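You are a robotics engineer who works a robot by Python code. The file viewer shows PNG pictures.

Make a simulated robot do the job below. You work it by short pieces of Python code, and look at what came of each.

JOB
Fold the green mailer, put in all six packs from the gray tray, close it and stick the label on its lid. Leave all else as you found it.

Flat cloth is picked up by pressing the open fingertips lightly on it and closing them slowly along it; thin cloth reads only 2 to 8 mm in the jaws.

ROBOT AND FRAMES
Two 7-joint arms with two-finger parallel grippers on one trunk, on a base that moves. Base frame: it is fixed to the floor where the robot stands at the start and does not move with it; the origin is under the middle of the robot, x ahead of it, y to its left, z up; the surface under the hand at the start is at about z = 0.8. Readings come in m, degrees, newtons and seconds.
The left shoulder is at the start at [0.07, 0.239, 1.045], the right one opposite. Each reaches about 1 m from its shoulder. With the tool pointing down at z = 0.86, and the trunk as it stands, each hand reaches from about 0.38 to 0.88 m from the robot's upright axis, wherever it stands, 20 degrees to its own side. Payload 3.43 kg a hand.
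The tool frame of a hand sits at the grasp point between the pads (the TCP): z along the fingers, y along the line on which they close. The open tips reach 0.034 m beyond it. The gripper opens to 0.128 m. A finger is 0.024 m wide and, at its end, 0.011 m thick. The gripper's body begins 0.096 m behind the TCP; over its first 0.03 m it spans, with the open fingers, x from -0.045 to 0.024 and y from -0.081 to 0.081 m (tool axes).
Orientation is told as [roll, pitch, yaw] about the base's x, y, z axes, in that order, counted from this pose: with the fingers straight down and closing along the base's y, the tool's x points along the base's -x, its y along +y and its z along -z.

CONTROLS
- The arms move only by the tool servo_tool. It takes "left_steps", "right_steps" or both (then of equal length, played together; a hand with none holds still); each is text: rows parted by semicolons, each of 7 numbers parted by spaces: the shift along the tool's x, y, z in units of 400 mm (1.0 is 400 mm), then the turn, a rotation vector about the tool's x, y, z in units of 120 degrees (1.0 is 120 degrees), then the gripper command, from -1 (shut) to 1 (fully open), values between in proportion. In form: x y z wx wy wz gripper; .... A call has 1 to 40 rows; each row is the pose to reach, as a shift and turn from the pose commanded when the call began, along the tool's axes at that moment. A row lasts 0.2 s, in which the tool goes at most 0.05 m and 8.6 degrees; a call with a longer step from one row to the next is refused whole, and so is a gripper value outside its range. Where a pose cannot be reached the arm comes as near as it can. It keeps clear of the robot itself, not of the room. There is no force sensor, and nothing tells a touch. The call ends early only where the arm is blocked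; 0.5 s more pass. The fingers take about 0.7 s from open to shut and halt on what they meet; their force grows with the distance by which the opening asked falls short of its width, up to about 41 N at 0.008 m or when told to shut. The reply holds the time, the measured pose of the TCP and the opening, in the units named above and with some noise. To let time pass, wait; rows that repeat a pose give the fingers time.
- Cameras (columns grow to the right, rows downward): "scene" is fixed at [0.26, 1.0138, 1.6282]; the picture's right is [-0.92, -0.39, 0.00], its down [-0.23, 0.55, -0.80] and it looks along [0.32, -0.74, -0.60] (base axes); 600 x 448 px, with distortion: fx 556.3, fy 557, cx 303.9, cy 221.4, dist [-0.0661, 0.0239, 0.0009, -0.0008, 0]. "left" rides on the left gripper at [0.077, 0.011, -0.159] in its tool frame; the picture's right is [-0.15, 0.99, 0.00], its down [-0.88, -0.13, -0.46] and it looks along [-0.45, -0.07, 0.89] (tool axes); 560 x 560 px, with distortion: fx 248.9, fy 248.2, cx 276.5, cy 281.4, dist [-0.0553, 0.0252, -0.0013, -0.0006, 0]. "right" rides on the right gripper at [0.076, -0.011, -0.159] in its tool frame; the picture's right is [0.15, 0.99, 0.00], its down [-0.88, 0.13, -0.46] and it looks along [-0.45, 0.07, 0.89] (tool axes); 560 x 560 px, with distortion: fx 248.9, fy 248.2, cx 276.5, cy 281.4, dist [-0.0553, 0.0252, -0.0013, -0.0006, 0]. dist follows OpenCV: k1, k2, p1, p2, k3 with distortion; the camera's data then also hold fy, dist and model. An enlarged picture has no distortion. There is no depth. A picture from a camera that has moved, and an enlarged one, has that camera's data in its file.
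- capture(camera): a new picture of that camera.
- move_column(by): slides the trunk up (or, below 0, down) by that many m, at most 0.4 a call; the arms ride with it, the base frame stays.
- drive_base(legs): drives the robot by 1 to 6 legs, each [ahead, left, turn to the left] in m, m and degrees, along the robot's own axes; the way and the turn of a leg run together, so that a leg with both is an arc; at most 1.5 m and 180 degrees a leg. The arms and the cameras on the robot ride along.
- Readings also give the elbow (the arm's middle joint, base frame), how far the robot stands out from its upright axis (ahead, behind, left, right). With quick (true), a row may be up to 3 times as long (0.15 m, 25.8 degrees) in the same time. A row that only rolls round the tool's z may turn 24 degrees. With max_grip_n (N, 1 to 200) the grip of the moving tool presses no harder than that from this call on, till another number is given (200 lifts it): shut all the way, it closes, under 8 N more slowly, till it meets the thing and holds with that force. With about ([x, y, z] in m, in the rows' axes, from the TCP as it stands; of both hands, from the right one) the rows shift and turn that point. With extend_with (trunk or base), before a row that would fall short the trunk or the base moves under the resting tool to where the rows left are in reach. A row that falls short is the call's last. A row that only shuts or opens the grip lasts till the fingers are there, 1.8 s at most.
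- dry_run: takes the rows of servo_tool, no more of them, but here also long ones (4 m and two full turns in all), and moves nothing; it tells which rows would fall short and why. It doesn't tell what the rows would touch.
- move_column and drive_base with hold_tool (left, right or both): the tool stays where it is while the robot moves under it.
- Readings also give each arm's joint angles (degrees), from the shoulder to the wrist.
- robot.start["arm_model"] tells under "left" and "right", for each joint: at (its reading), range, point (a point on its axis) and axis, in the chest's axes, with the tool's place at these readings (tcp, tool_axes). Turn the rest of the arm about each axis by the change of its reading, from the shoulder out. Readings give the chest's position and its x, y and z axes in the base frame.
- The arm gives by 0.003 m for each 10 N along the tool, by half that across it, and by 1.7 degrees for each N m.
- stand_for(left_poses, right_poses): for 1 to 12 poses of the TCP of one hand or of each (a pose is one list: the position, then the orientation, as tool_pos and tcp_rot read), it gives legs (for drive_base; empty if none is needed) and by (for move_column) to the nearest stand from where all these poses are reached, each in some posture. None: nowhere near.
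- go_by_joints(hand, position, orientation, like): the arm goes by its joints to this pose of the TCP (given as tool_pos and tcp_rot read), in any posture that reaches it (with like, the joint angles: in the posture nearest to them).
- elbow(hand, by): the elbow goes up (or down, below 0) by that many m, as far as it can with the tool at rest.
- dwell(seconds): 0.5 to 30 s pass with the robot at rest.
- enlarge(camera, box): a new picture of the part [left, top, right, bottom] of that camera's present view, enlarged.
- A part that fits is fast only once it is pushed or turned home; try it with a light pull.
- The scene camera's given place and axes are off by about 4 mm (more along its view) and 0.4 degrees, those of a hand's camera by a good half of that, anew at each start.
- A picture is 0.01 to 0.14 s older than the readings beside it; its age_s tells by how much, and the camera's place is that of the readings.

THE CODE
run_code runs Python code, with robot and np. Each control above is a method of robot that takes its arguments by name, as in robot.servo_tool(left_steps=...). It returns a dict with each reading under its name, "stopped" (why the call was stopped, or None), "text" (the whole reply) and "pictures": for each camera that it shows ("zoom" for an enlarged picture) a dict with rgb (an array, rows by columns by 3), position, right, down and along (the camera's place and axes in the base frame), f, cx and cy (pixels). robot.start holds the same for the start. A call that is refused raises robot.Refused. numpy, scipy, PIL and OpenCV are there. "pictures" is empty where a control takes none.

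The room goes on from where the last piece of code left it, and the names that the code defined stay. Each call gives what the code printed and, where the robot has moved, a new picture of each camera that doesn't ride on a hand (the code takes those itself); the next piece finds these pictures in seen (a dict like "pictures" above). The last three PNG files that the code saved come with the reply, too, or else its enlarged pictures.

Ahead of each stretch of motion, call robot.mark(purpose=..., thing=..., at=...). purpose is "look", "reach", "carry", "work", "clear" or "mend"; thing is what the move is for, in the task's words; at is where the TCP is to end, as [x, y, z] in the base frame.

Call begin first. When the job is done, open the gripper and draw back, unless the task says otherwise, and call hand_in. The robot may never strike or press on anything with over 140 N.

Request:
begin()

```text
The code runs in /workdir/runs/start0.
t: 0.0
left_tool_pos: [0.563, 0.3778, 0.9916]
left_tcp_rot: [0.0, 0.1, 0.0]
left_grip_width: 0.1278
left_joint angles: [95.2, 56.2, -67.7, 101.6, -81.3, 115.2, -132.1]
left_elbow: [0.3257, 0.5779, 1.0816]
right_tool_pos: [0.7047, -0.0714, 0.9358]
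right_tcp_rot: [-0.1, 0.0, 0.0]
right_grip_width: 0.1282
right_joint angles: [95.5, 15.7, -78.5, 70.8, -89.4, 103.9, -124.3]
right_elbow: [0.4887, -0.3265, 1.0935]
trunk travel left (down, up): [-0.525, 0.415]
robot x, y, heading: [0.0009, 0.0009, 0.1]
stands out: [0.759, 0.299, 0.663, 0.404]
chest position: [0.0052, 0.001, 1.0449]
chest axes: [[1.0, 0.0, -0.0046], [0.0, 1.0, -0.0013], [0.0046, 0.0013, 1.0]]
at 0 s; pictures: scene
```

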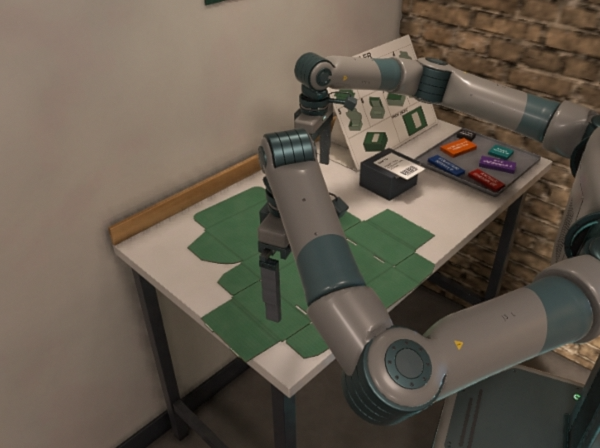

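```python
from PIL import Image
import json
print(robot.start.keys())
print(robot.start['arm_model'])
def save(p,name): Image.fromarray(p['rgb']).save(name)
for c in ['left','right']:
    r=robot.capture(camera=c); p=r['pictures'][c]; save(p,c+'.png'); print({k:v for k,v in p.items() if k!='rgb'})
r=robot.enlarge(camera='scene',box=[320,20,470,180]); save(r['pictures']['zoom'],'z.png'); print(r['text'])
```

```text
dict_keys(['stopped', 'text', 't', 'left_tool_pos', 'left_tcp_rot', 'left_grip_width', 'left_joint angles', 'left_elbow', 'right_tool_pos', 'right_tcp_rot', 'right_grip_width', 'right_joint angles', 'right_elbow', 'trunk travel left (down, up)', 'robot x, y, heading', 'stands out', 'chest position', 'chest axes', 'pictures', 'arm_model'])
{'left': {'at': [95.23, 56.21, -67.71, 101.61, -81.27, 115.25, -132.06], 'range': [[-66.0, 170.0], [-23.0, 147.0], [-147.0, 147.0], [2.0, 144.0], [-164.0, 164.0], [-115.0, 115.0], [-172.0, 172.0]], 'point': [[0.0652, 0.162, 0.0009], [0.0652, 0.2381, 0.001], [0.1364, 0.3449, 0.0079], [0.3262, 0.5773, 0.0389], [0.4136, 0.5281, 0.09], [0.5516, 0.3743, 0.1884], [0.552, 0.3744, 0.1335]], 'axis': [[0.0, -1.0, -0.0013], [-0.0957, -0.0013, 0.9954], [-0.5536, -0.831, -0.0542], [0.4023, -0.2098, -0.8911], [-0.6028, 0.6719, -0.4303], [0.7422, 0.6702, 0.0069], [-0.0079, -0.0015, 1.0]], 'slides': [False, False, False, False, False, False, False], 'tcp': [0.5535, 0.3747, -0.0475], 'tool_axes': [[-1.0, -0.0004, -0.0079], [-0.0005, 1.0, 0.0015], [0.0079, 0.0015, -1.0]]}, 'right': {'at': [95.48, 15.74, -78.47, 70.82, -89.4, 103.89, -124.29], 'range': [[-66.0, 170.0], [-23.0, 147.0], [-147.0, 147.0], [2.0, 144.0], [-164.0, 164.0], [-115.0, 115.0], [-172.0, 172.0]], 'point': [[0.0652, -0.1646, 0.0005], [0.0652, -0.2408, 0.0004], [0.1883, -0.2756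, 0.0127], [0.4835, -0.3262, 0.0489], [0.5691, -0.2584, 0.0759], [0.694, -0.0749, 0.1321], [0.6944, -0.0749, 0.0771]], 'axis': [[0.0, -1.0, -0.0013], [0.1001, 0.0013, -0.995], [0.9577, -0.2713, 0.096], [-0.152, -0.1936, 0.9692], [0.5454, 0.8014, 0.2456], [-0.8258, 0.5639, -0.006], [0.0083, 0.0014, -1.0]], 'slides': [False, False, False, False, False, False, False], 'tcp': [0.6959, -0.0746, -0.1039], 'tool_axes': [[-1.0, 0.0007, -0.0083], [0.0007, 1.0, 0.0014], [0.0083, 0.0014, -1.0]]}}
{'position': array([0.486 , 0.3894, 1.1492]), 'right': array([ 0.1459,  0.9893, -0.0015]), 'down': array([ 0.8814, -0.1292,  0.4543]), 'along': array([ 0.4493, -0.0677, -0.8909]), 'f': 248.9, 'cx': 276.5, 'cy': 281.4, 'fy': 248.2, 'dist': array([-0.0553,  0.0252, -0.0013, -0.0006,  0.    ]), 'model': 'radial', 'age_s': 0.043}
{'position': array([ 0.6285, -0.0829,  1.0942]), 'right': array([-0.147 ,  0.9891, -0.0022]), 'down': array([0.8815, 0.132 , 0.4534]), 'along': array([ 0.4488,  0.0647, -0.8913]), 'f': 248.9, 'cx': 276.5, 'cy': 281.4, 'fy': 248.2, 'dist': array([-0.0553,  0.0252, -0.0013, -0.0006,  0.    ]), 'model': 'radial', 'age_s': 0.033}
2.74 times; it has an f, cx and cy of its own
at 0 s; pictures: left.png, right.png, z.png
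```

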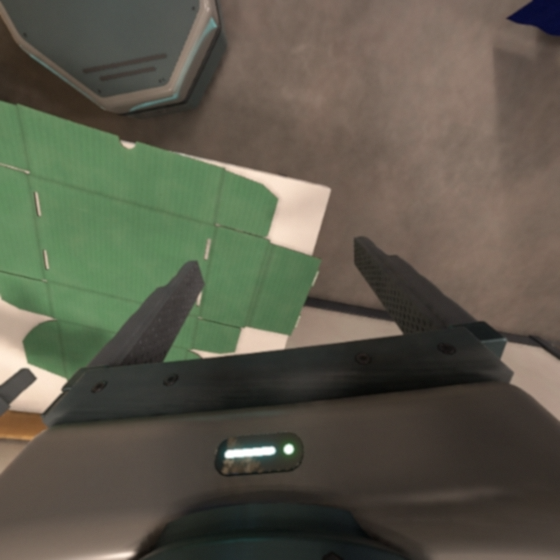

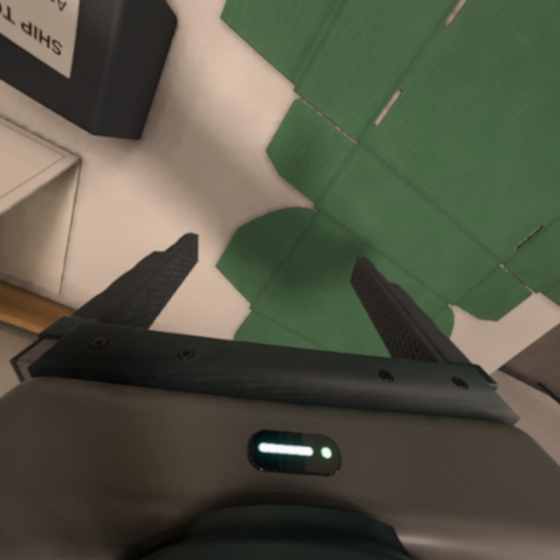

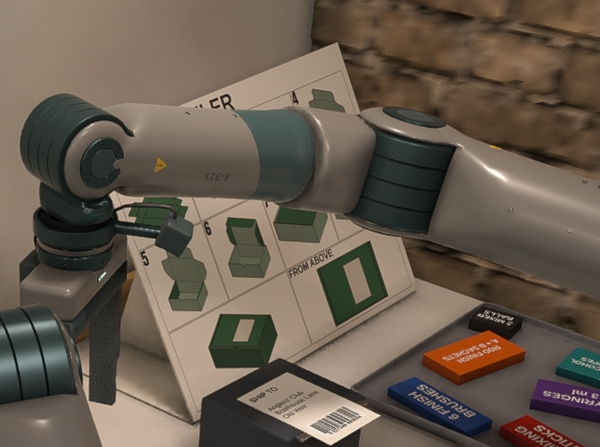

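```python
import cv2
def proj(p,P):
    P=np.asarray(P,float); d=P-p['position']
    x=d@p['right'];y=d@p['down'];z=d@p['along']
    x=x/z;y=y/z
    if p.get('dist') is not None:
        k1,k2,p1,p2,k3=p['dist']; r2=x*x+y*y; R=1+k1*r2+k2*r2*r2+k3*r2**3
        x,y=x*R+2*p1*x*y+p2*(r2+2*x*x), y*R+p1*(r2+2*y*y)+2*p2*x*y
    return np.stack([p['f']*x+p['cx'],p.get('fy',p['f'])*y+p['cy']],-1), z
def ray(p,u,v):
    K=np.array([[p['f'],0,p['cx']],[0,p.get('fy',p['f']),p['cy']],[0,0,1]])
    d=p.get('dist'); d=np.zeros(5) if d is None else np.array(d,float)
    x,y=cv2.undistortPointsIter(np.array([[[u,v]]],float),K,d,None,None,(3,50,1e-9))[0,0]
    r=x*p['right']+y*p['down']+p['along']; return r/np.linalg.norm(r)
def hit(p,u,v,z=0.8):
    r=ray(p,u,v); return p['position']+r*(z-p['position'][2])/r[2]
def tri(obs):
    A=np.zeros((3,3));b=np.zeros(3)
    for p,u,v in obs:
        r=ray(p,u,v);M=np.eye(3)-np.outer(r,r);A+=M;b+=M@p['position']
    X=np.linalg.solve(A,b)
    return X,[np.round(proj(p,X)[0]-[u,v],1) for p,u,v in obs]
def ortho(p,z=0.8,x0=0.3,x1=1.0,y0=-0.4,y1=0.5,s=1000,grid=0.05):
    xs=x1-np.arange(int((x1-x0)*s))/s; ys=y1-np.arange(int((y1-y0)*s))/s
    Y,X=np.meshgrid(ys,xs); uv,zz=proj(p,np.stack([X,Y,np.full_like(X,z)],-1))
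    uv[zz<0.01]=-10
    im=cv2.remap(p['rgb'],uv[...,0].astype('f4'),uv[...,1].astype('f4'),cv2.INTER_CUBIC)
    im=np.ascontiguousarray(im)
    if grid:
        for x in np.arange(np.ceil(x0/grid)*grid,x1,grid):
            for y in np.arange(np.ceil(y0/grid)*grid,y1,grid):
                cv2.circle(im,(int(round((y1-y)*s)),int(round((x1-x)*s))),1,(255,255,0),-1)
            cv2.putText(im,'%.2f'%x,(0,int((x1-x)*s)+4),0,0.35,(255,255,0),1)
        for y in np.arange(np.ceil(y0/grid)*grid,y1,grid):
            cv2.putText(im,'%.2f'%y,(int((y1-y)*s)-14,10),0,0.35,(255,255,0),1)
    return im
def sv(im,n): Image.fromarray(im).save(n)
P0={c:robot.capture(camera=c)['pictures'][c] for c in ['scene','left','right']}
for c in P0: sv(ortho(P0[c]),'o_'+c+'.png')
```

```text
at 0 s; pictures: o_scene.png, o_left.png, o_right.png
```

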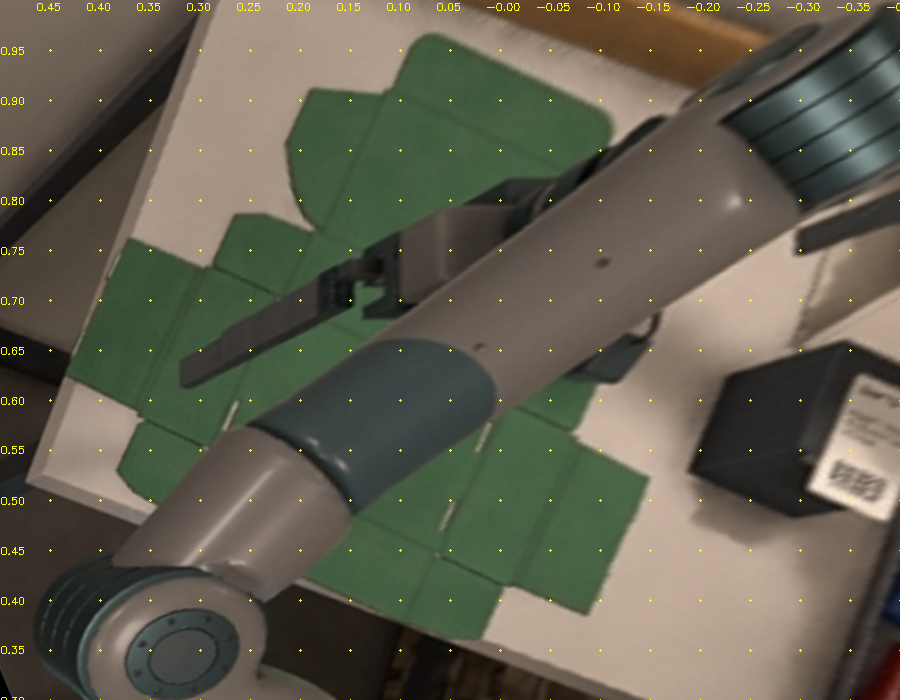

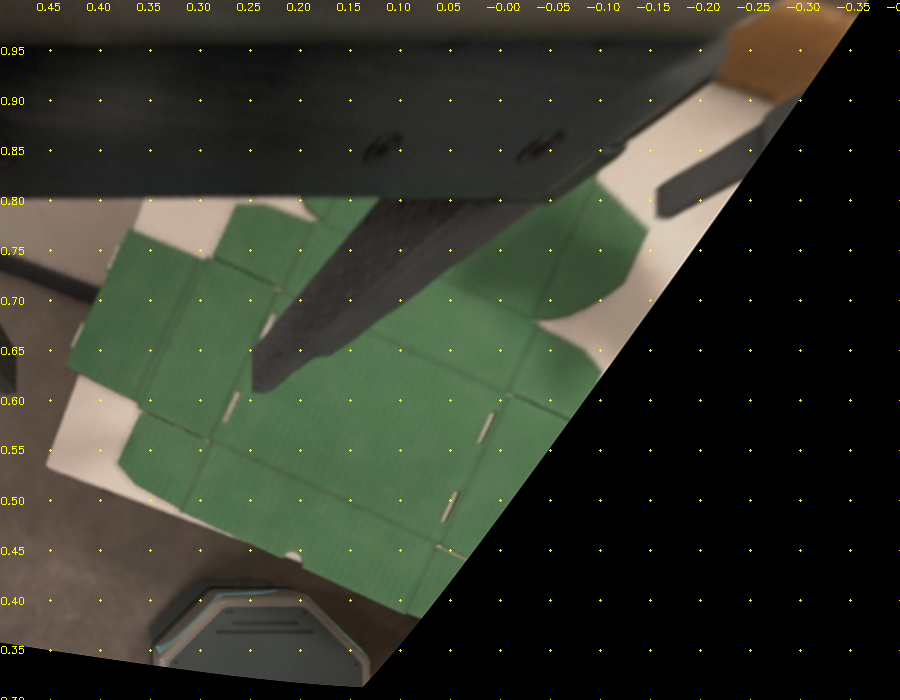

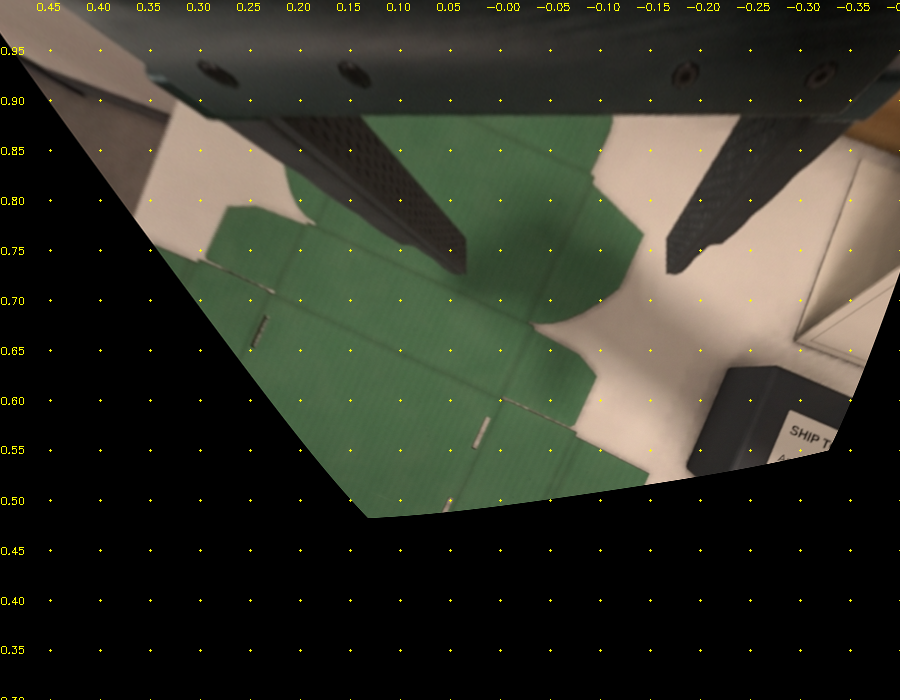

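```python
r=robot.enlarge(camera='scene',box=[335,70,445,170]); save(r['pictures']['zoom'],'z1.png')
r=robot.enlarge(camera='scene',box=[410,110,550,215]); save(r['pictures']['zoom'],'z2.png')
r=robot.enlarge(camera='scene',box=[345,135,445,210]); save(r['pictures']['zoom'],'z3.png')
```

```text
at 0 s; pictures: z1.png, z2.png, z3.png
```

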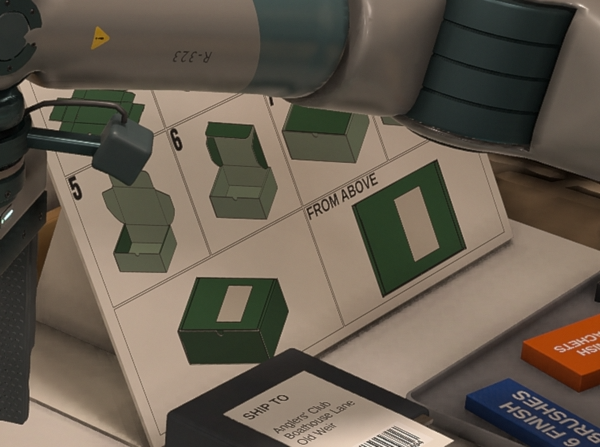

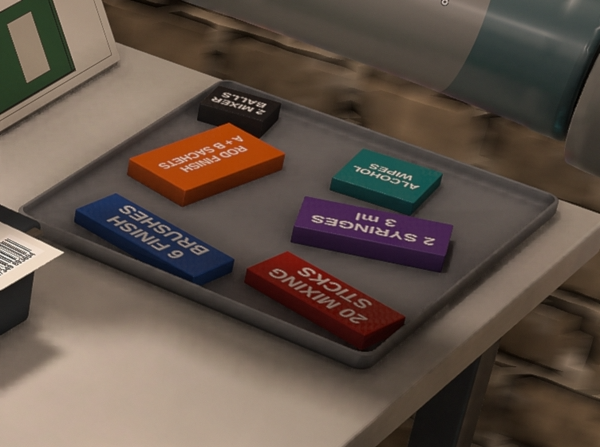

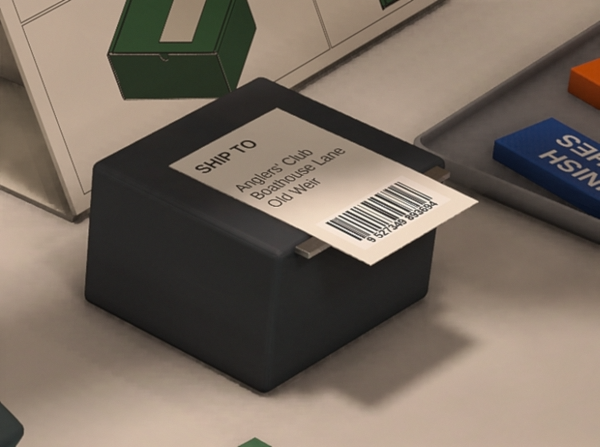

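```python
Z={}
def zoom(cam,box,name):
    r=robot.enlarge(camera=cam,box=box); p=r['pictures']['zoom']; Z[name]=p; save(p,name+'.png'); return p
p=zoom('left',[150,140,340,330],'L1'); print(p['rgb'].shape,{k:v for k,v in p.items() if k!='rgb'})
zoom('left',[0,95,190,285],'L2')
zoom('right',[260,0,560,300],'R1');
```

```text
(560, 560, 3) {'position': array([0.486 , 0.3894, 1.1492]), 'right': array([ 0.1459,  0.9893, -0.0015]), 'down': array([ 0.8814, -0.1292,  0.4543]), 'along': array([ 0.4493, -0.0677, -0.8909]), 'f': 717.2, 'cx': 373.0, 'cy': 417.0, 'age_s': 0.043}
at 0 s; pictures: L1.png, L2.png, R1.png
```

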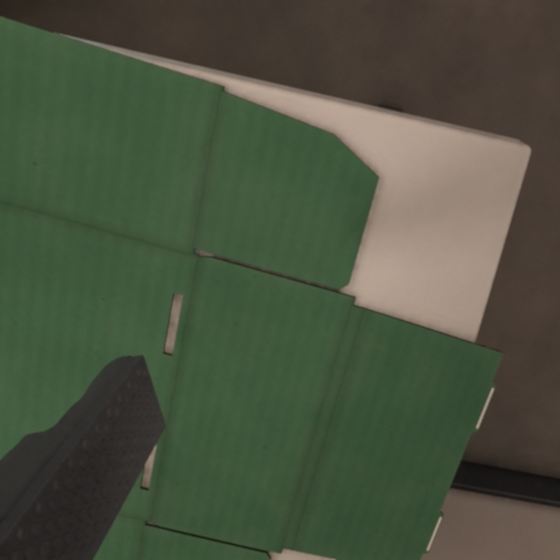

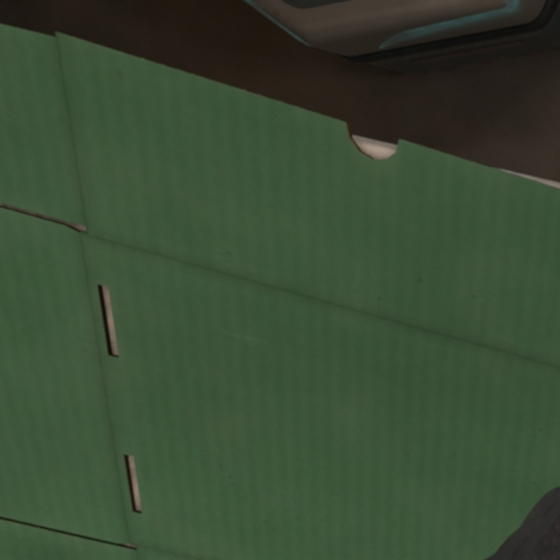

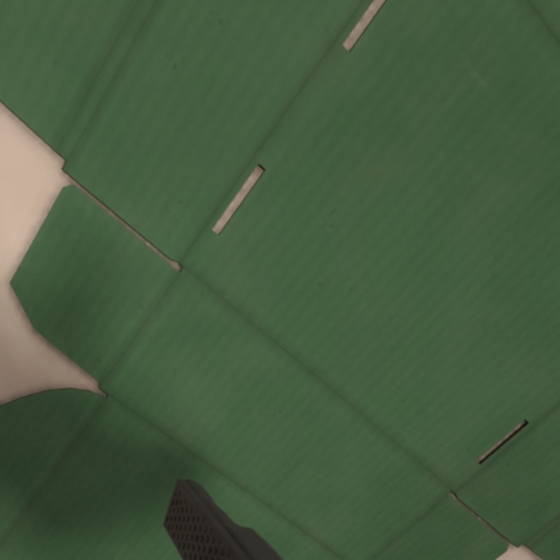

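```python
np.set_printoptions(precision=4,suppress=True,linewidth=150)
print(tri([(Z['R1'],262,166),(Z['L2'],130,456)]))
print(tri([(Z['R1'],216,233),(Z['L2'],138,511)]))
print(tri([(Z['R1'],347,49),(Z['L2'],114,355)]))
print(tri([(Z['R1'],481,462),(Z['L1'],146,488)]))
print(tri([(Z['R1'],181,268),(Z['L2'],136,547)]))
print(tri([(Z['R1'],451,493),(Z['L1'],147,523)]))
zoom('scene',[180,240,330,370],'S1'); zoom('scene',[330,195,450,295],'S2'); zoom('scene',[175,175,295,285],'S3');
```

```text
(array([0.5554, 0.0258, 0.8053]), [array([-0.6,  5.6]), array([-4.1, -3.6])])
(array([0.5857, 0.0121, 0.8047]), [array([-0.1,  2.9]), array([-2.1, -2.1])])
(array([0.5075, 0.0481, 0.8056]), [array([-1. ,  5.1]), array([-3.6, -2.9])])
(array([0.6839, 0.2297, 0.8062]), [array([0. , 1.4]), array([-0.6, -1.6])])
(array([ 0.605 , -0.0015,  0.8046]), [array([-0. ,  3.9]), array([-2.8, -2.9])])
(array([0.7077, 0.2231, 0.8057]), [array([0.1, 1.2]), array([-0.5, -1.3])])
at 0 s; pictures: S1.png, S2.png, S3.png
```

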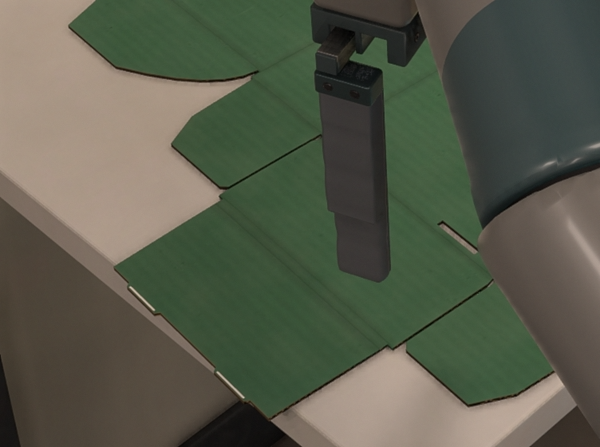

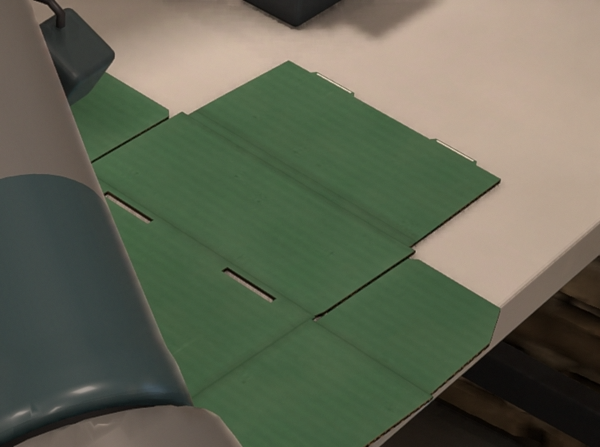

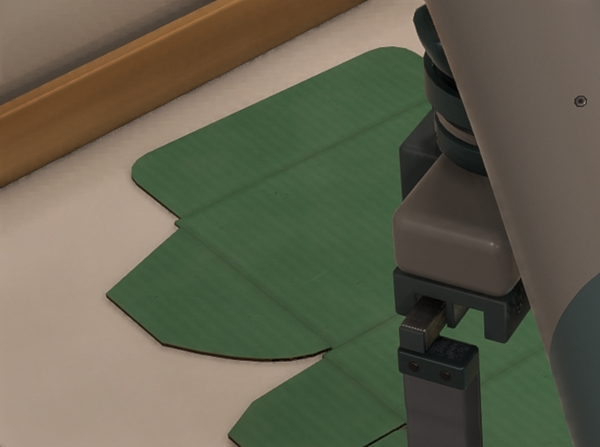

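```python
def frame(c,ang):
    a=np.radians(ang); return dict(c=np.array([c[0],c[1],0.]),u=np.array([np.cos(a),np.sin(a),0]),v=np.array([-np.sin(a),np.cos(a),0]),ang=ang)
def W(F,u,v,z): return F['c']+u*F['u']+v*F['v']+np.array([0,0,z])
def B(F,P): d=np.asarray(P)-F['c']; return np.array([d@F['u'],d@F['v'],d[2]])
def orthoF(p,F,z=0.804,u0=-0.2,u1=0.42,v0=-0.32,v1=0.32,s=1500,grid=0.02,lab=0.04):
    us=u1-np.arange(int((u1-u0)*s))/s; vs=v1-np.arange(int((v1-v0)*s))/s
    V,U=np.meshgrid(vs,us); P=F['c']+U[...,None]*F['u']+V[...,None]*F['v']+np.array([0,0,z])
    uv,zz=proj(p,P); uv[zz<0.01]=-10
    im=np.ascontiguousarray(cv2.remap(p['rgb'],uv[...,0].astype('f4'),uv[...,1].astype('f4'),cv2.INTER_CUBIC))
    if grid:
        for x in np.arange(np.ceil(u0/grid)*grid,u1,grid):
            for y in np.arange(np.ceil(v0/grid)*grid,v1,grid):
                cv2.circle(im,(int(round((v1-y)*s)),int(round((u1-x)*s))),1,(255,255,0),-1)
        for x in np.arange(np.ceil(u0/lab)*lab,u1,lab): cv2.putText(im,'%d'%round(x*1000),(0,int((u1-x)*s)+4),0,0.4,(255,255,0),1)
        for y in np.arange(np.ceil(v0/lab)*lab,v1,lab): cv2.putText(im,'%d'%round(y*1000),(int((v1-y)*s)-12,10),0,0.4,(255,255,0),1)
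    return im
F0=frame([0.583,0.145],-24.6)
def pts(name,L,z=0.804,F=None):
    for k,(u,v) in L.items(): print(name,k,np.round(B(F or F0,hit(Z[name],u,v,z))*1000,1))
pts('L1',dict(ftop_L=(223,87),fcrease_L=(197,252),ear1=(335,134),ear2=(379,178),ear3=(349,283),sidetop_f=(355,297),inner_f0=(355,305),inner_f1=(502,351),tab1a=(493,390),tab1b=(477,428),tab2a=(441,518),tab2b=(428,550),slot1a=(178,294),slot1b=(168,353),slot2b=(146,488),bcrease=(147,523),tablecorner=(530,147),tableedge=(62,35),tableedge2=(475,341)))
pts('L2',dict(ftop_R=(55,32),fcrease_R=(87,231),notch1=(346,122),notch2=(399,139),s1a=(104,286),s1b=(114,355),s2a=(130,456),s2b=(138,511),bcrease=(136,547)))
pts('R1',dict(bcreaseR=(181,268),bcreaseL=(451,493),btopR=(106,395),s2a=(262,166),s2b=(216,233),s1b=(347,49),ear=(10,284),ear2=(35,329),ear3=(66,186),sidetop=(62,169),sidetop2=(66,161)))
pts('S2',dict(in_b=(289,61),in_f=(500,180),sidetop_f=(415,253),fcrease=(314,318),ftop=(432,396),ear2=(500,309),ear1=(489,346),t1=(316,72),t2=(354,93),t3=(437,139),t4=(476,161),sidetop_b=(183,112)))
pts('S3',dict(lidfrontL=(176,222),tuckL0=(181,218),tuck1=(132,175),dust1=(106,295),dust2=(164,344),dust3=(280,359),dust4=(331,349),btopL=(323,356),tuckR=(410,48),tuckmid=(270,101)))
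pts('S1',dict(in_b=(114,267),in_f=(271,417),sidetop_b=(220,196),sidetop_f=(392,349)))
sv(orthoF(P0['scene'],F0),'a.png');sv(orthoF(P0['left'],F0),'b.png');sv(orthoF(P0['right'],F0),'c.png')
```

```text
L1 ftop_L [-158.   122.2  804. ]
L1 fcrease_L [-82.9 123.7 804. ]
L1 ear1 [-153.1  174.2  804. ]
L1 ear2 [-140.5  198.5  804. ]
L1 ear3 [-88.7 198.4 804. ]
L1 sidetop_f [-82.6 203.1 804. ]
L1 inner_f0 [-78.6 204.2 804. ]
L1 inner_f1 [-76.1 283.7 804. ]
L1 tab1a [-53.9 287.  804. ]
L1 tab1b [-30.1 286.7 804. ]
L1 tab2a [ 31.6 286.9 804. ]
L1 tab2b [ 55.6 286.8 804. ]
L1 slot1a [-59.5 118.3 804. ]
L1 slot1b [-26.7 118.3 804. ]
L1 slot2b [ 59.  119.1 804. ]
L1 bcrease [ 83.1 123.  804. ]
L1 tablecorner [-172.5  260.4  804. ]
L1 tableedge [-158.8   52.6  804. ]
L1 tableedge2 [-77.3 268.4 804. ]
L2 ftop_R [-158.4 -123.1  804. ]
L2 fcrease_R [ -82.5 -122.9  804. ]
L2 notch1 [-158.6  -11.3  804. ]
L2 notch2 [-158.4   10.2  804. ]
L2 s1a [ -59.4 -119.2  804. ]
L2 s1b [ -26.6 -119.4  804. ]
L2 s2a [  26.8 -119.2  804. ]
L2 s2b [  59.2 -119.4  804. ]
L2 bcrease [  82.9 -123.3  804. ]
R1 bcreaseR [  79.4 -125.3  804. ]
R1 bcreaseL [ 80.  123.9 804. ]
R1 btopR [ 157.8 -118.   804. ]
R1 s2a [  22.3 -121.1  804. ]
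R1 s2b [  56.6 -120.5  804. ]
R1 s1b [ -30.7 -120.2  804. ]
R1 ear [ 138.4 -201.3  804. ]
R1 ear2 [ 150.3 -176.5  804. ]
R1 ear3 [  84.  -200.7  804. ]
R1 sidetop [  79.3 -206.5  804. ]
R1 sidetop2 [  75.5 -206.7  804. ]
S2 in_b [  62.1 -288.8  804. ]
S2 in_f [ -88.1 -288.2  804. ]
S2 sidetop_f [ -96.  -205.2  804. ]
S2 fcrease [ -94.1 -126.9  804. ]
S2 ftop [-170.  -125.3  804. ]
S2 ear2 [-153.  -201.9  804. ]
S2 ear1 [-166.4 -175.1  804. ]
S2 t1 [  44.5 -291.9  804. ]
S2 t2 [  16.6 -292.   804. ]
S2 t3 [ -42.1 -292.3  804. ]
S2 t4 [ -68.9 -292.2  804. ]
S2 sidetop_b [  69.5 -207.   804. ]
S3 lidfrontL [305.2 110.6 804. ]
S3 tuckL0 [306.5 106.1 804. ]
S3 tuck1 [363.5 103.7 804. ]
S3 dust1 [274.4 179.8 804. ]
S3 dust2 [215.4 179.4 804. ]
S3 dust3 [161.2 138.9 804. ]
S3 dust4 [148.9 112.7 804. ]
S3 btopL [147.1 119.6 804. ]
S3 tuckR [ 360.2 -114.   804. ]
S3 tuckmid [372.1  -7.4 804. ]
S1 in_b [ 65.  282.7 804. ]
S1 in_f [-85.4 281.8 804. ]
S1 sidetop_b [ 71.1 201.1 804. ]
S1 sidetop_f [-93.1 202.1 804. ]
at 0 s; pictures: a.png, b.png, c.png
```

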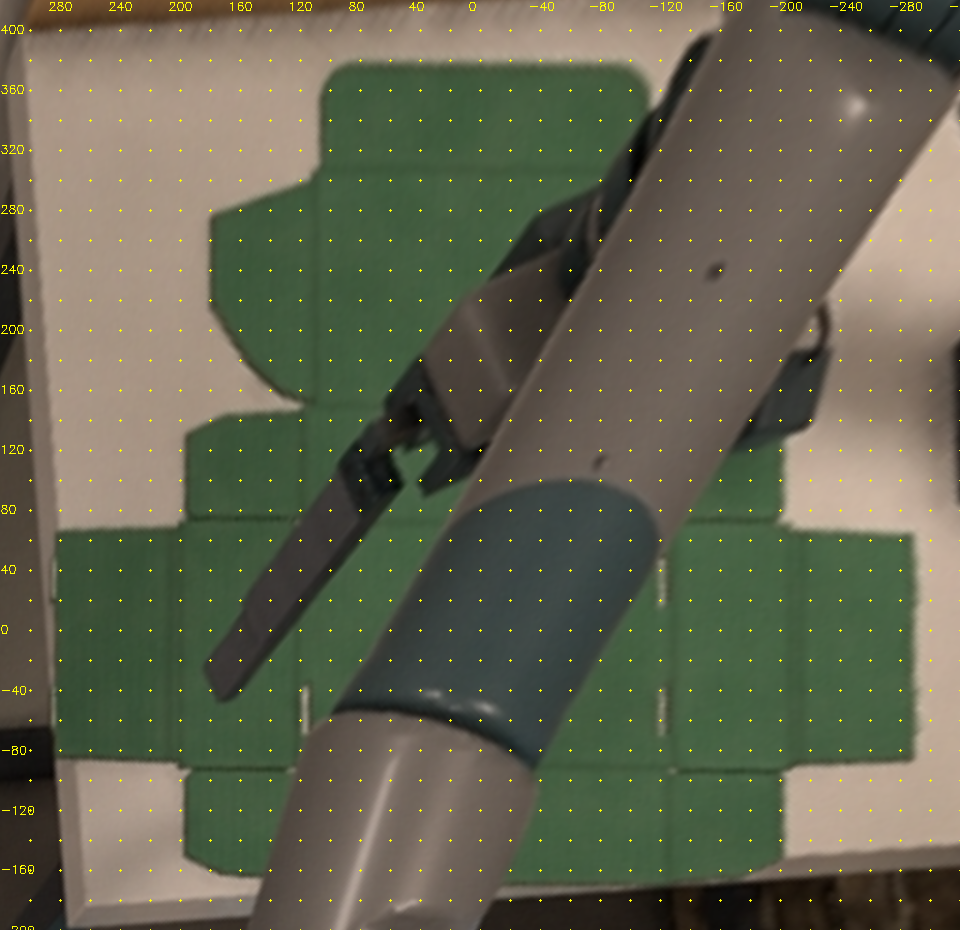

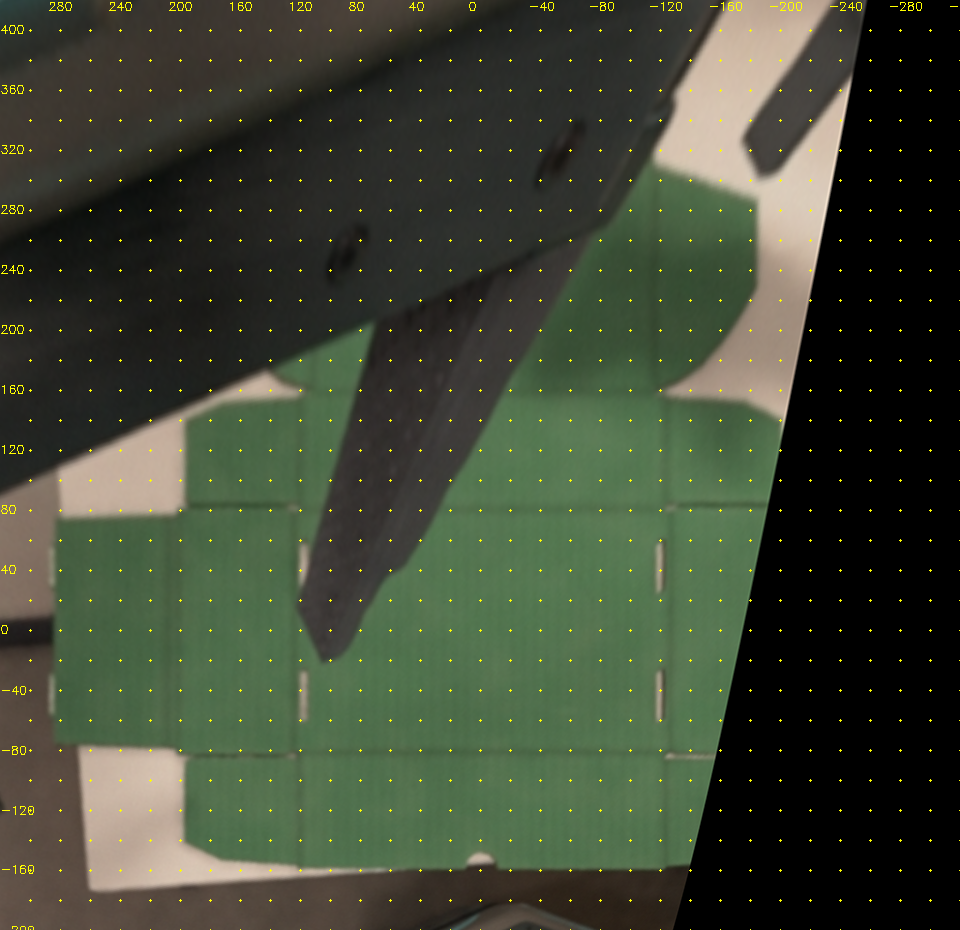

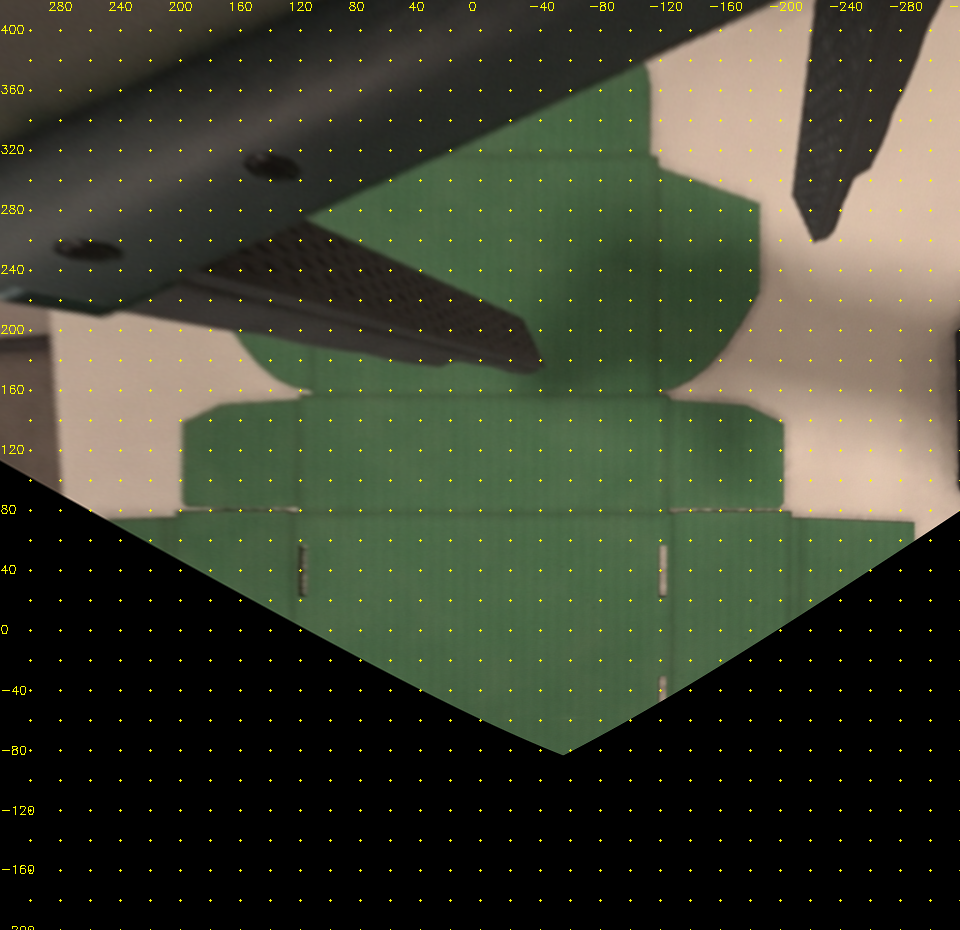

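```python
S=P0['scene'];L=P0['left']
for z in [0.1,0.2,0.3]:
    print(z,[np.round(hit(L,u,v,z)[:2],3) for u,v in [(30,62),(105,108),(122,113),(185,103),(222,45),(218,5)]])
print('blue',hit(L,510,18,0.0),hit(L,555,33,0))
print('table corners',[np.round(B(F0,hit(S,u,v,0.802)),3) for u,v in [(289,390),(113,247),(552,162)]])
print('leg FR foot',B(F0,hit(S,490,296,0)), 'leg BL',B(F0,hit(S,185,435,0)))
print('tray',[np.round(B(F0,hit(S,u,v,0.81)),3) for u,v in [(414,159),(461,128),(541,157),(496,195)]], hit(S,480,160,0.81))
print('disp',[np.round(B(F0,hit(S,u,v,0.802)),3) for u,v in [(359,185),(390,200),(416,184)]])
sv(orthoF(S,F0,0.81,-0.3,0.5,-0.95,0.35,s=800,grid=0.05,lab=0.1),'a.png')
zoom('scene',[250,250,600,448],'S4');
```

```text
0.1 [array([ 0.093, -0.376]), array([ 0.239, -0.194]), array([ 0.262, -0.14 ]), array([0.269, 0.094]), array([0.136, 0.261]), array([0.046, 0.272])]
0.2 [array([ 0.13 , -0.303]), array([ 0.263, -0.138]), array([ 0.284, -0.089]), array([0.289, 0.122]), array([0.169, 0.273]), array([0.088, 0.283])]
0.3 [array([ 0.168, -0.23 ]), array([ 0.286, -0.082]), array([ 0.305, -0.039]), array([0.31, 0.15]), array([0.203, 0.285]), array([0.13 , 0.294])]
blue [0.192 1.229 0.   ] [0.2601 1.3854 0.    ]
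table corners [array([-0.185,  0.264,  0.802]), array([0.397, 0.308, 0.802]), array([-0.107, -0.836,  0.802])]
leg FR foot [ 0.0558 -1.0461  0.    ] leg BL [0.3653 0.2513 0.    ]
tray [array([ 0.17, -0.53,  0.81]), array([ 0.193, -0.801,  0.81 ]), array([-0.076, -0.824,  0.81 ]), array([-0.096, -0.544,  0.81 ])] [ 0.3372 -0.4803  0.81  ]
disp [array([ 0.191, -0.318,  0.802]), array([ 0.086, -0.325,  0.802]), array([ 0.089, -0.438,  0.802])]
at 0 s; pictures: a.png, S4.png
```

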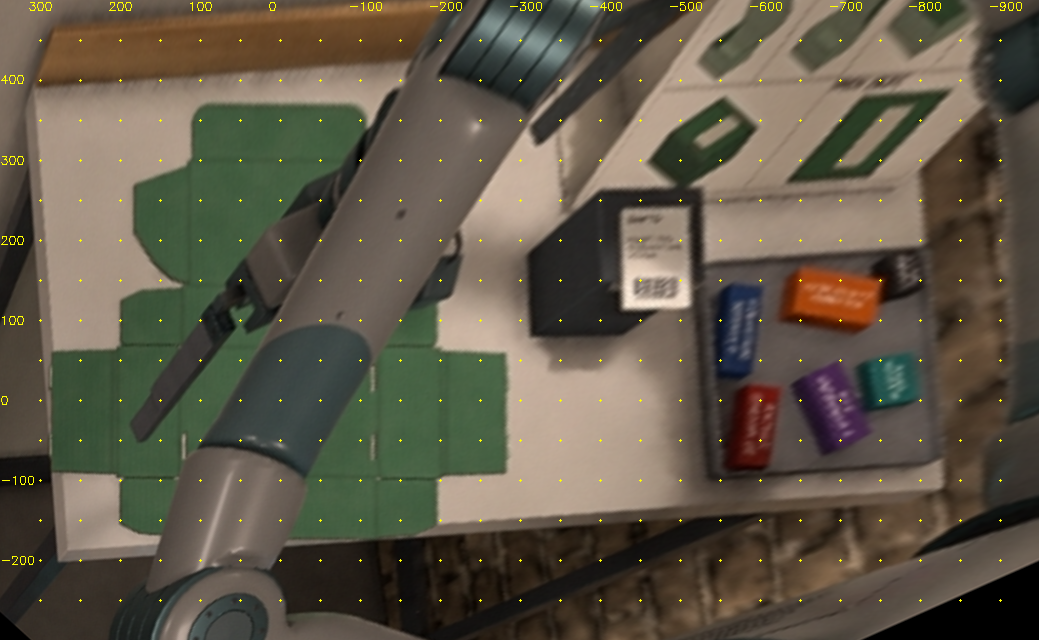

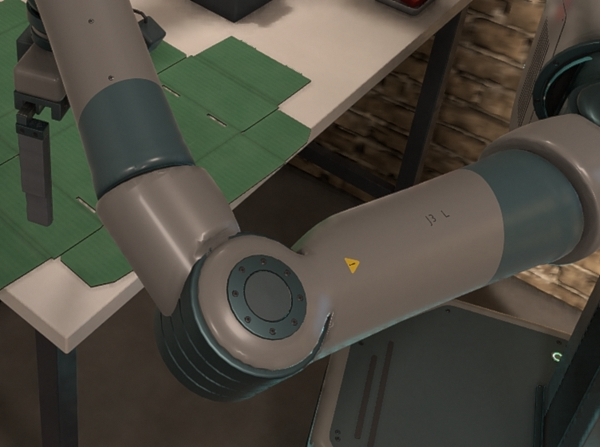

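```python
from scipy.spatial.transform import Rotation as Rot, Slerp
R00=np.diag([-1.,1,-1])
def rpy2R(r): return Rot.from_euler('xyz',r,degrees=True).as_matrix()@R00
def R2rpy(R): return Rot.from_matrix(R@R00.T).as_euler('xyz',degrees=True)
def rv(a,deg): a=np.asarray(a,float); return Rot.from_rotvec(a/np.linalg.norm(a)*np.radians(deg)).as_matrix()
AM=robot.start['arm_model']
def fk(h,q):
    m=AM[h];R=np.eye(3);t=np.zeros(3);pts=[];ax=[]
    for i in range(7):
        a=np.array(m['axis'][i]);pt=np.array(m['point'][i])
        pts.append(R@pt+t);ax.append(R@a)
        Ri=rv(a,q[i]-m['at'][i]); t=t+R@(pt-Ri@pt); R=R@Ri
    Rt=Rot.from_matrix(np.array(m['tool_axes']).T).as_matrix()
    return R@np.array(m['tcp'])+t,R@Rt,np.array(pts),np.array(ax)
def ik(h,p,R,q0,it=60,w=0.3):
    q=np.array(q0,float);rg=np.array(AM[h]['range']);mid=rg.mean(1);hw=(rg[:,1]-rg[:,0])/2
    for k in range(it):
        pp,RR,P,A=fk(h,q)
        e=np.r_[p-pp,0.3*Rot.from_matrix(R@RR.T).as_rotvec()]
        J=np.vstack([np.cross(A,pp-P).T,0.3*A.T])
        Ji=J.T@np.linalg.inv(J@J.T+1e-4*np.eye(6))
        g=-w*((q-mid)/hw)**5
        dq=Ji@e+(np.eye(7)-Ji@J)@g*(1 if k<it-8 else 0)
        dq*=min(1,0.3/(np.abs(dq).max()+1e-9))
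        q=np.clip(q+np.degrees(dq),rg[:,0],rg[:,1])
    pp,RR,P,A=fk(h,q)
    return q,np.linalg.norm(p-pp)+0.3*Rot.from_matrix(R@RR.T).magnitude(),np.min(np.minimum(q-rg[:,0],rg[:,1]-q)),P
print(fk('left',robot.start['left_joint angles'])[:2])
zoom('right',[130,220,230,320],'f1'); zoom('right',[335,240,435,340],'f2'); zoom('scene',[245,255,305,330],'f3');
```

```text
(array([ 0.5538,  0.3746, -0.0477]), array([[-1.    ,  0.    ,  0.0084],
       [ 0.0001,  1.    ,  0.001 ],
       [-0.0084,  0.001 , -1.    ]]))
at 0 s; pictures: f1.png, f2.png, f3.png
```

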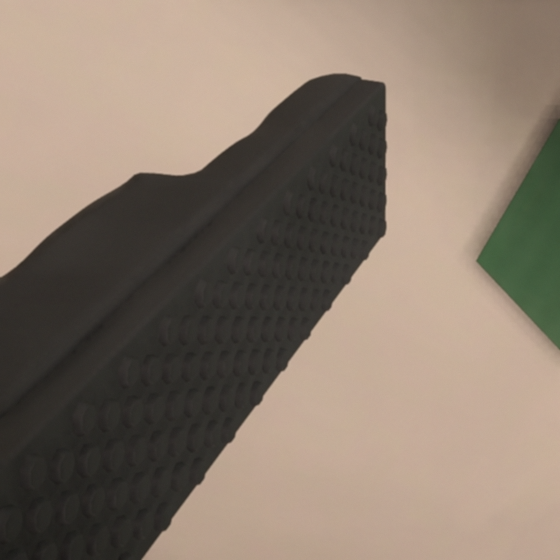

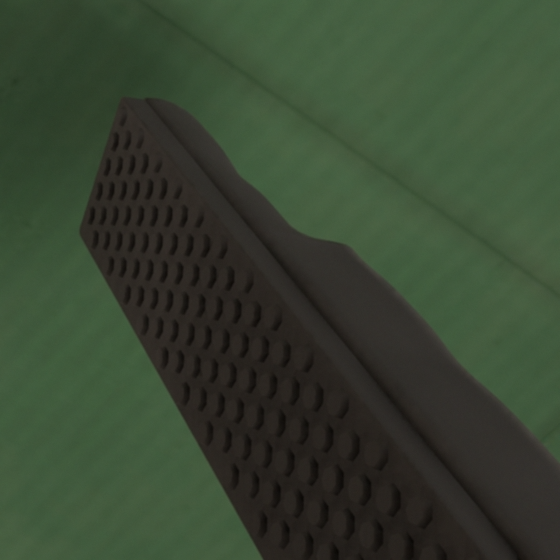

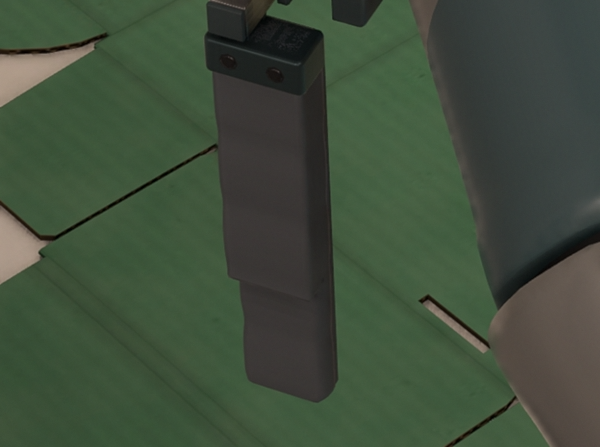

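```python
def RZX(z,x):
    z=np.array(z,float);z/=np.linalg.norm(z);x=np.array(x,float);x-=z*(x@z);x/=np.linalg.norm(x);return np.column_stack([x,np.cross(z,x),z])
Ux,Vy,Zz=np.eye(3)
# key poses for the left hand, box frame (u,v,z above table)
def front_seq(cam=-1,p0=10):
    out=[]
    R=RZX([1,0,0],[0,cam,0]); p=np.array([-0.081-0.075-0.01,0.165,0.0]); c=np.array([-0.081,0,0])
    for th in [0,30,60,90,120,90]:
        Q=rv(Vy,th); out.append((c+Q@(p-c),Q@rv(Vy,p0)@R))
    p9,R9=out[-1]; c=np.array([-0.081,0.122,0])
    for b in [45,90,125]:
        Q=rv(Zz,-b); out.append((c+Q@(p9-c),Q@R9))
    return out
q0=robot.start['left_joint angles']
for cam in [-1,1]:
  for d in [0.52,0.58,0.64]:
    for hz in [0,0.12,0.24]:
        q=np.array([40,30,-30,110,-60,60,-60.]);res=[]
        for p,R in front_seq(cam):
            q,e,m,P=ik('left',p+np.array([d,0,0.802-1.045-hz]),R,q); res.append(int(m) if e<2e-3 else -1)
        print(cam,d,hz,res,np.round(q))
```

```text
-1 0.52 0 [-1, -1, -1, 20, 16, 20, 25, 24, 20] [ 111.   26. -103.  123.  -80.   86. -121.]
-1 0.52 0.12 [4, -1, -1, 19, 21, 19, 24, 24, 20] [  98.   25. -108.  124.  -96.   83. -116.]
-1 0.52 0.24 [17, -1, 1, 25, 24, 25, 30, 29, 25] [  84.   24. -111.  118. -111.   81. -116.]
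-1 0.58 0 [-1, -1, 2, 27, 11, 27, 25, 26, 28] [ 110.   25. -103.  113.  -82.   87. -130.]
-1 0.58 0.12 [0, -1, 2, 30, 17, 30, 29, 30, 30] [  97.   24. -107.  113.  -95.   82. -126.]
-1 0.58 0.24 [12, -1, 10, 34, 20, 34, 32, 32, 35] [  84.   23. -110.  108. -108.   79. -125.]
-1 0.64 0 [-1, -1, 12, 26, 5, 26, 24, 25, 27] [ 108.   23. -103.  101.  -83.   88. -139.]
-1 0.64 0.12 [-1, -1, 12, 30, 11, 30, 28, 29, 32] [  96.   23. -106.  102.  -94.   82. -136.]
-1 0.64 0.24 [8, -1, 19, 34, 13, 34, 32, 33, 37] [  85.   21. -109.   97. -105.   77. -135.]
1 0.52 0 [-1, -1, -1, -1, -1, -1, -1, -1, -1] [ 170.  -23.  147.  144. -164.  -12. -172.]
1 0.52 0.12 [4, -1, -1, -1, -1, -1, -1, -1, -1] [ 170.  -21.  147.  144. -164.   18. -172.]
1 0.52 0.24 [13, 1, 1, 25, 20, 25, 30, 29, 25] [  82.   24. -109.  118.   68.  -83. -117.]
1 0.58 0 [-1, -1, -1, -1, -1, -1, -1, -1, -1] [ 170.  -23.  147.  144. -164.  -16. -172.]
1 0.58 0.12 [6, -1, -1, -1, -1, -1, -1, -1, -1] [ 163.  -23.  147.  144. -164.   11. -172.]
1 0.58 0.24 [16, 6, 10, 32, 16, 32, 30, 30, 33] [  82.   24. -107.  108.   70.  -81. -126.]
1 0.64 0 [-1, -1, -1, -1, -1, -1, -1, -1, -1] [ 168.  -20.  147.  136. -164.  -17. -172.]
1 0.64 0.12 [11, -1, 12, 28, 7, 28, 26, 27, 30] [  94.   23. -104.  102.   85.  -84. -136.]
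1 0.64 0.24 [28, 12, 19, 32, 10, 32, 29, 30, 35] [  82.   22. -105.   97.   73.  -80. -136.]
at 0 s; pictures: none, as the robot has not moved
```

```python
def tilt(fw=0,lf=0,yaw=0):
    # box-frame orientation: fingers down, then pointing forward by fw and toward +v by lf
    return rv(Ux,lf)@rv(Vy,-fw)@rv(Zz,yaw)@R00
keysR=[([-.155,-.09,0],tilt(40,0)),([-.155,-.09,0],tilt(40,10,20)),([-.05,-.09,.05],tilt(20,10)),([-.1,-.17,.04],tilt(0,15)),([.118,-.15,0],tilt()),([.118,-.14,.04],tilt(0,30)),([.02,-.122,0],tilt()),([0,-.28,0],tilt(0,45)),([0,-.1,.14],tilt(0,20))]
keysL=[([0,.065,0],tilt()),([-.1,.17,.04],tilt(0,-15)),([.1,.18,.04],tilt(0,-45)),([0,.28,0],tilt(0,-45)),([0,.13,.14],tilt(0,-30)),([0,.122,.03],tilt())]
for d in [0.52,0.56,0.6]:
  for hz in [0.08,0.16,0.24]:
    out=[]
    for h,K in [('right',keysR),('left',keysL)]:
        q=np.array(robot.start[h+'_joint angles']);res=[]
        for p,R in K:
            q,e,m,P=ik(h,np.array(p)-0.034*R[:,2]+np.array([d,0.03,0.802-1.045-hz]),R,q); res.append(int(m) if e<2e-3 else -1)
        out.append(res)
    print(d,hz,out)
```

```text
0.52 0.08 [[-1, -1, 5, 7, 34, 41, 34, 21, 27], [30, 7, 22, 15, 26, 27]]
0.52 0.16 [[-1, -1, 7, 10, 37, 38, 37, 15, 26], [33, 10, 16, 8, 26, 29]]
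0.52 0.24 [[4, -1, 13, 15, 42, 32, 40, 7, 28], [38, 15, 8, 0, 28, 34]]
0.56 0.08 [[-1, -1, 11, 14, 33, 36, 35, 20, 35], [35, 14, 19, 13, 34, 33]]
0.56 0.16 [[0, -1, 14, 17, 37, 32, 37, 13, 34], [37, 17, 12, 6, 34, 36]]
0.56 0.24 [[3, -1, 19, 22, 42, 26, 41, 5, 36], [40, 22, 4, -1, 36, 39]]
0.6 0.08 [[-1, -1, 18, 22, 33, 30, 34, 17, 38], [34, 22, 14, 10, 37, 33]]
0.6 0.16 [[4, -1, 20, 24, 37, 25, 37, 10, 41], [37, 24, 7, 3, 41, 36]]
0.6 0.24 [[2, -1, 25, 29, 37, 19, 41, 2, 44], [41, 29, -1, -1, 38, 40]]
at 0 s; pictures: none, as the robot has not moved
```

```python
for d in [0.58,0.62]:
  for hz in [0.06,0.14]:
    for fw,lf,yw in [(30,0,0),(30,25,0),(35,35,0),(30,25,30),(35,0,90),(35,25,90)]:
        R=tilt(fw,lf,yw);q=np.array([60,10,-80,120,-90,60,-110.])
        q,e,m,P=ik('right',np.array([-.155,-.09,0])-0.034*R[:,2]+np.array([d,0.03,0.802-1.045-hz]),R,q,it=100)
        print(d,hz,fw,lf,yw,np.round(q),round(e,3),int(m))
```

```text
0.58 0.06 30 0 0 [ 100.   12. -116.  144. -126.   91.  -41.] 0.029 0
0.58 0.06 30 25 0 [  72.   39.  -95.  144. -148.   88.  -60.] 0.124 0
0.58 0.06 35 35 0 [  46.   44.  -75.  144. -161.   85.  -72.] 0.157 0
0.58 0.06 30 25 30 [  73.   39.  -96.  144. -148.   87.  -88.] 0.124 0
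0.58 0.06 35 0 90 [ 105.    6. -124.  144. -130.   90. -121.] 0.053 0
0.58 0.06 35 25 90 [  86.   33. -116.  144. -159.   87. -132.] 0.154 0
0.58 0.14 30 0 0 [  87.   13. -121.  142. -139.   95.  -45.] 0.0 2
0.58 0.14 30 25 0 [  46.   40.  -83.  144. -161.   86.  -77.] 0.037 0
0.58 0.14 35 35 0 [   6.   32.  -42.  144. -164.   81. -108.] 0.042 0
0.58 0.14 30 25 30 [  51.   40.  -88.  144. -161.   85. -103.] 0.037 0
0.58 0.14 35 0 90 [  92.    5. -131.  143. -143.   94. -122.] 0.0 1
0.58 0.14 35 25 90 [  70.   35. -115.  144. -164.   86. -140.] 0.087 0
0.62 0.06 30 0 0 [  98.   17. -113.  141. -126.   89.  -51.] 0.0 2
0.62 0.06 30 25 0 [  69.   40.  -88.  144. -144.   84.  -68.] 0.042 0
0.62 0.06 35 35 0 [  43.   42.  -67.  144. -155.   82.  -79.] 0.073 0
0.62 0.06 30 25 30 [  71.   40.  -90.  144. -144.   82.  -96.] 0.042 0
0.62 0.06 35 0 90 [ 105.   11. -123.  143. -131.   86. -130.] 0.0 0
0.62 0.06 35 25 90 [  86.   36. -112.  144. -155.   80. -138.] 0.072 0
0.62 0.14 30 0 0 [  86.   18. -117.  137. -139.   91.  -54.] 0.0 7
0.62 0.14 30 25 0 [  47.   40.  -78.  141. -156.   82.  -81.] 0.0 2
0.62 0.14 35 35 0 [  13.   33.  -44.  142. -161.   78. -105.] 0.0 1
0.62 0.14 30 25 30 [  52.   41.  -84.  141. -156.   80. -107.] 0.0 2
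0.62 0.14 35 0 90 [  93.   10. -129.  138. -143.   89. -130.] 0.0 5
0.62 0.14 35 25 90 [  70.   37. -109.  143. -164.   79. -146.] 0.029 0
at 0 s; pictures: none, as the robot has not moved
```

```python
robot.mark(purpose='reach',thing='green mailer',at=[0.68,0.46,1.09])
r=robot.move_column(by=0.15)
r=robot.drive_base(legs=[[-0.072,0.381,-24.6]]); print(r['text'])
P1={c:robot.capture(camera=c)['pictures'][c] for c in ['scene','left','right']}
save(P1['left'],'left.png');save(P1['right'],'right.png')
zoom('scene',[320,25,450,175],'card');
```

```text
t: 5.3
left_tool_pos: [0.6804, 0.49, 1.1412]
left_tcp_rot: [-0.3, 0.1, -24.6]
left_grip_width: 0.1278
left_joint angles: [94.5, 56.3, -67.1, 101.8, -81.5, 115.3, -132.0]
left_elbow: [0.5522, 0.7672, 1.2309]
right_tool_pos: [0.6218, 0.0214, 1.0842]
right_tcp_rot: [-0.2, 0.1, -24.6]
right_grip_width: 0.1282
right_joint angles: [95.1, 15.7, -78.1, 71.0, -89.8, 104.1, -124.2]
right_elbow: [0.3216, -0.1173, 1.2417]
trunk travel left (down, up): [-0.678, 0.262]
robot x, y, heading: [0.0113, 0.3829, -24.6]
stands out: [0.759, 0.299, 0.664, 0.403]
chest position: [0.0165, 0.3798, 1.1965]
chest axes: [[0.9088, -0.4173, -0.0045], [0.4173, 0.9088, -0.0019], [0.0049, -0.0001, 1.0]]
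at 5 s; pictures: scene, left.png, right.png, card.png
```

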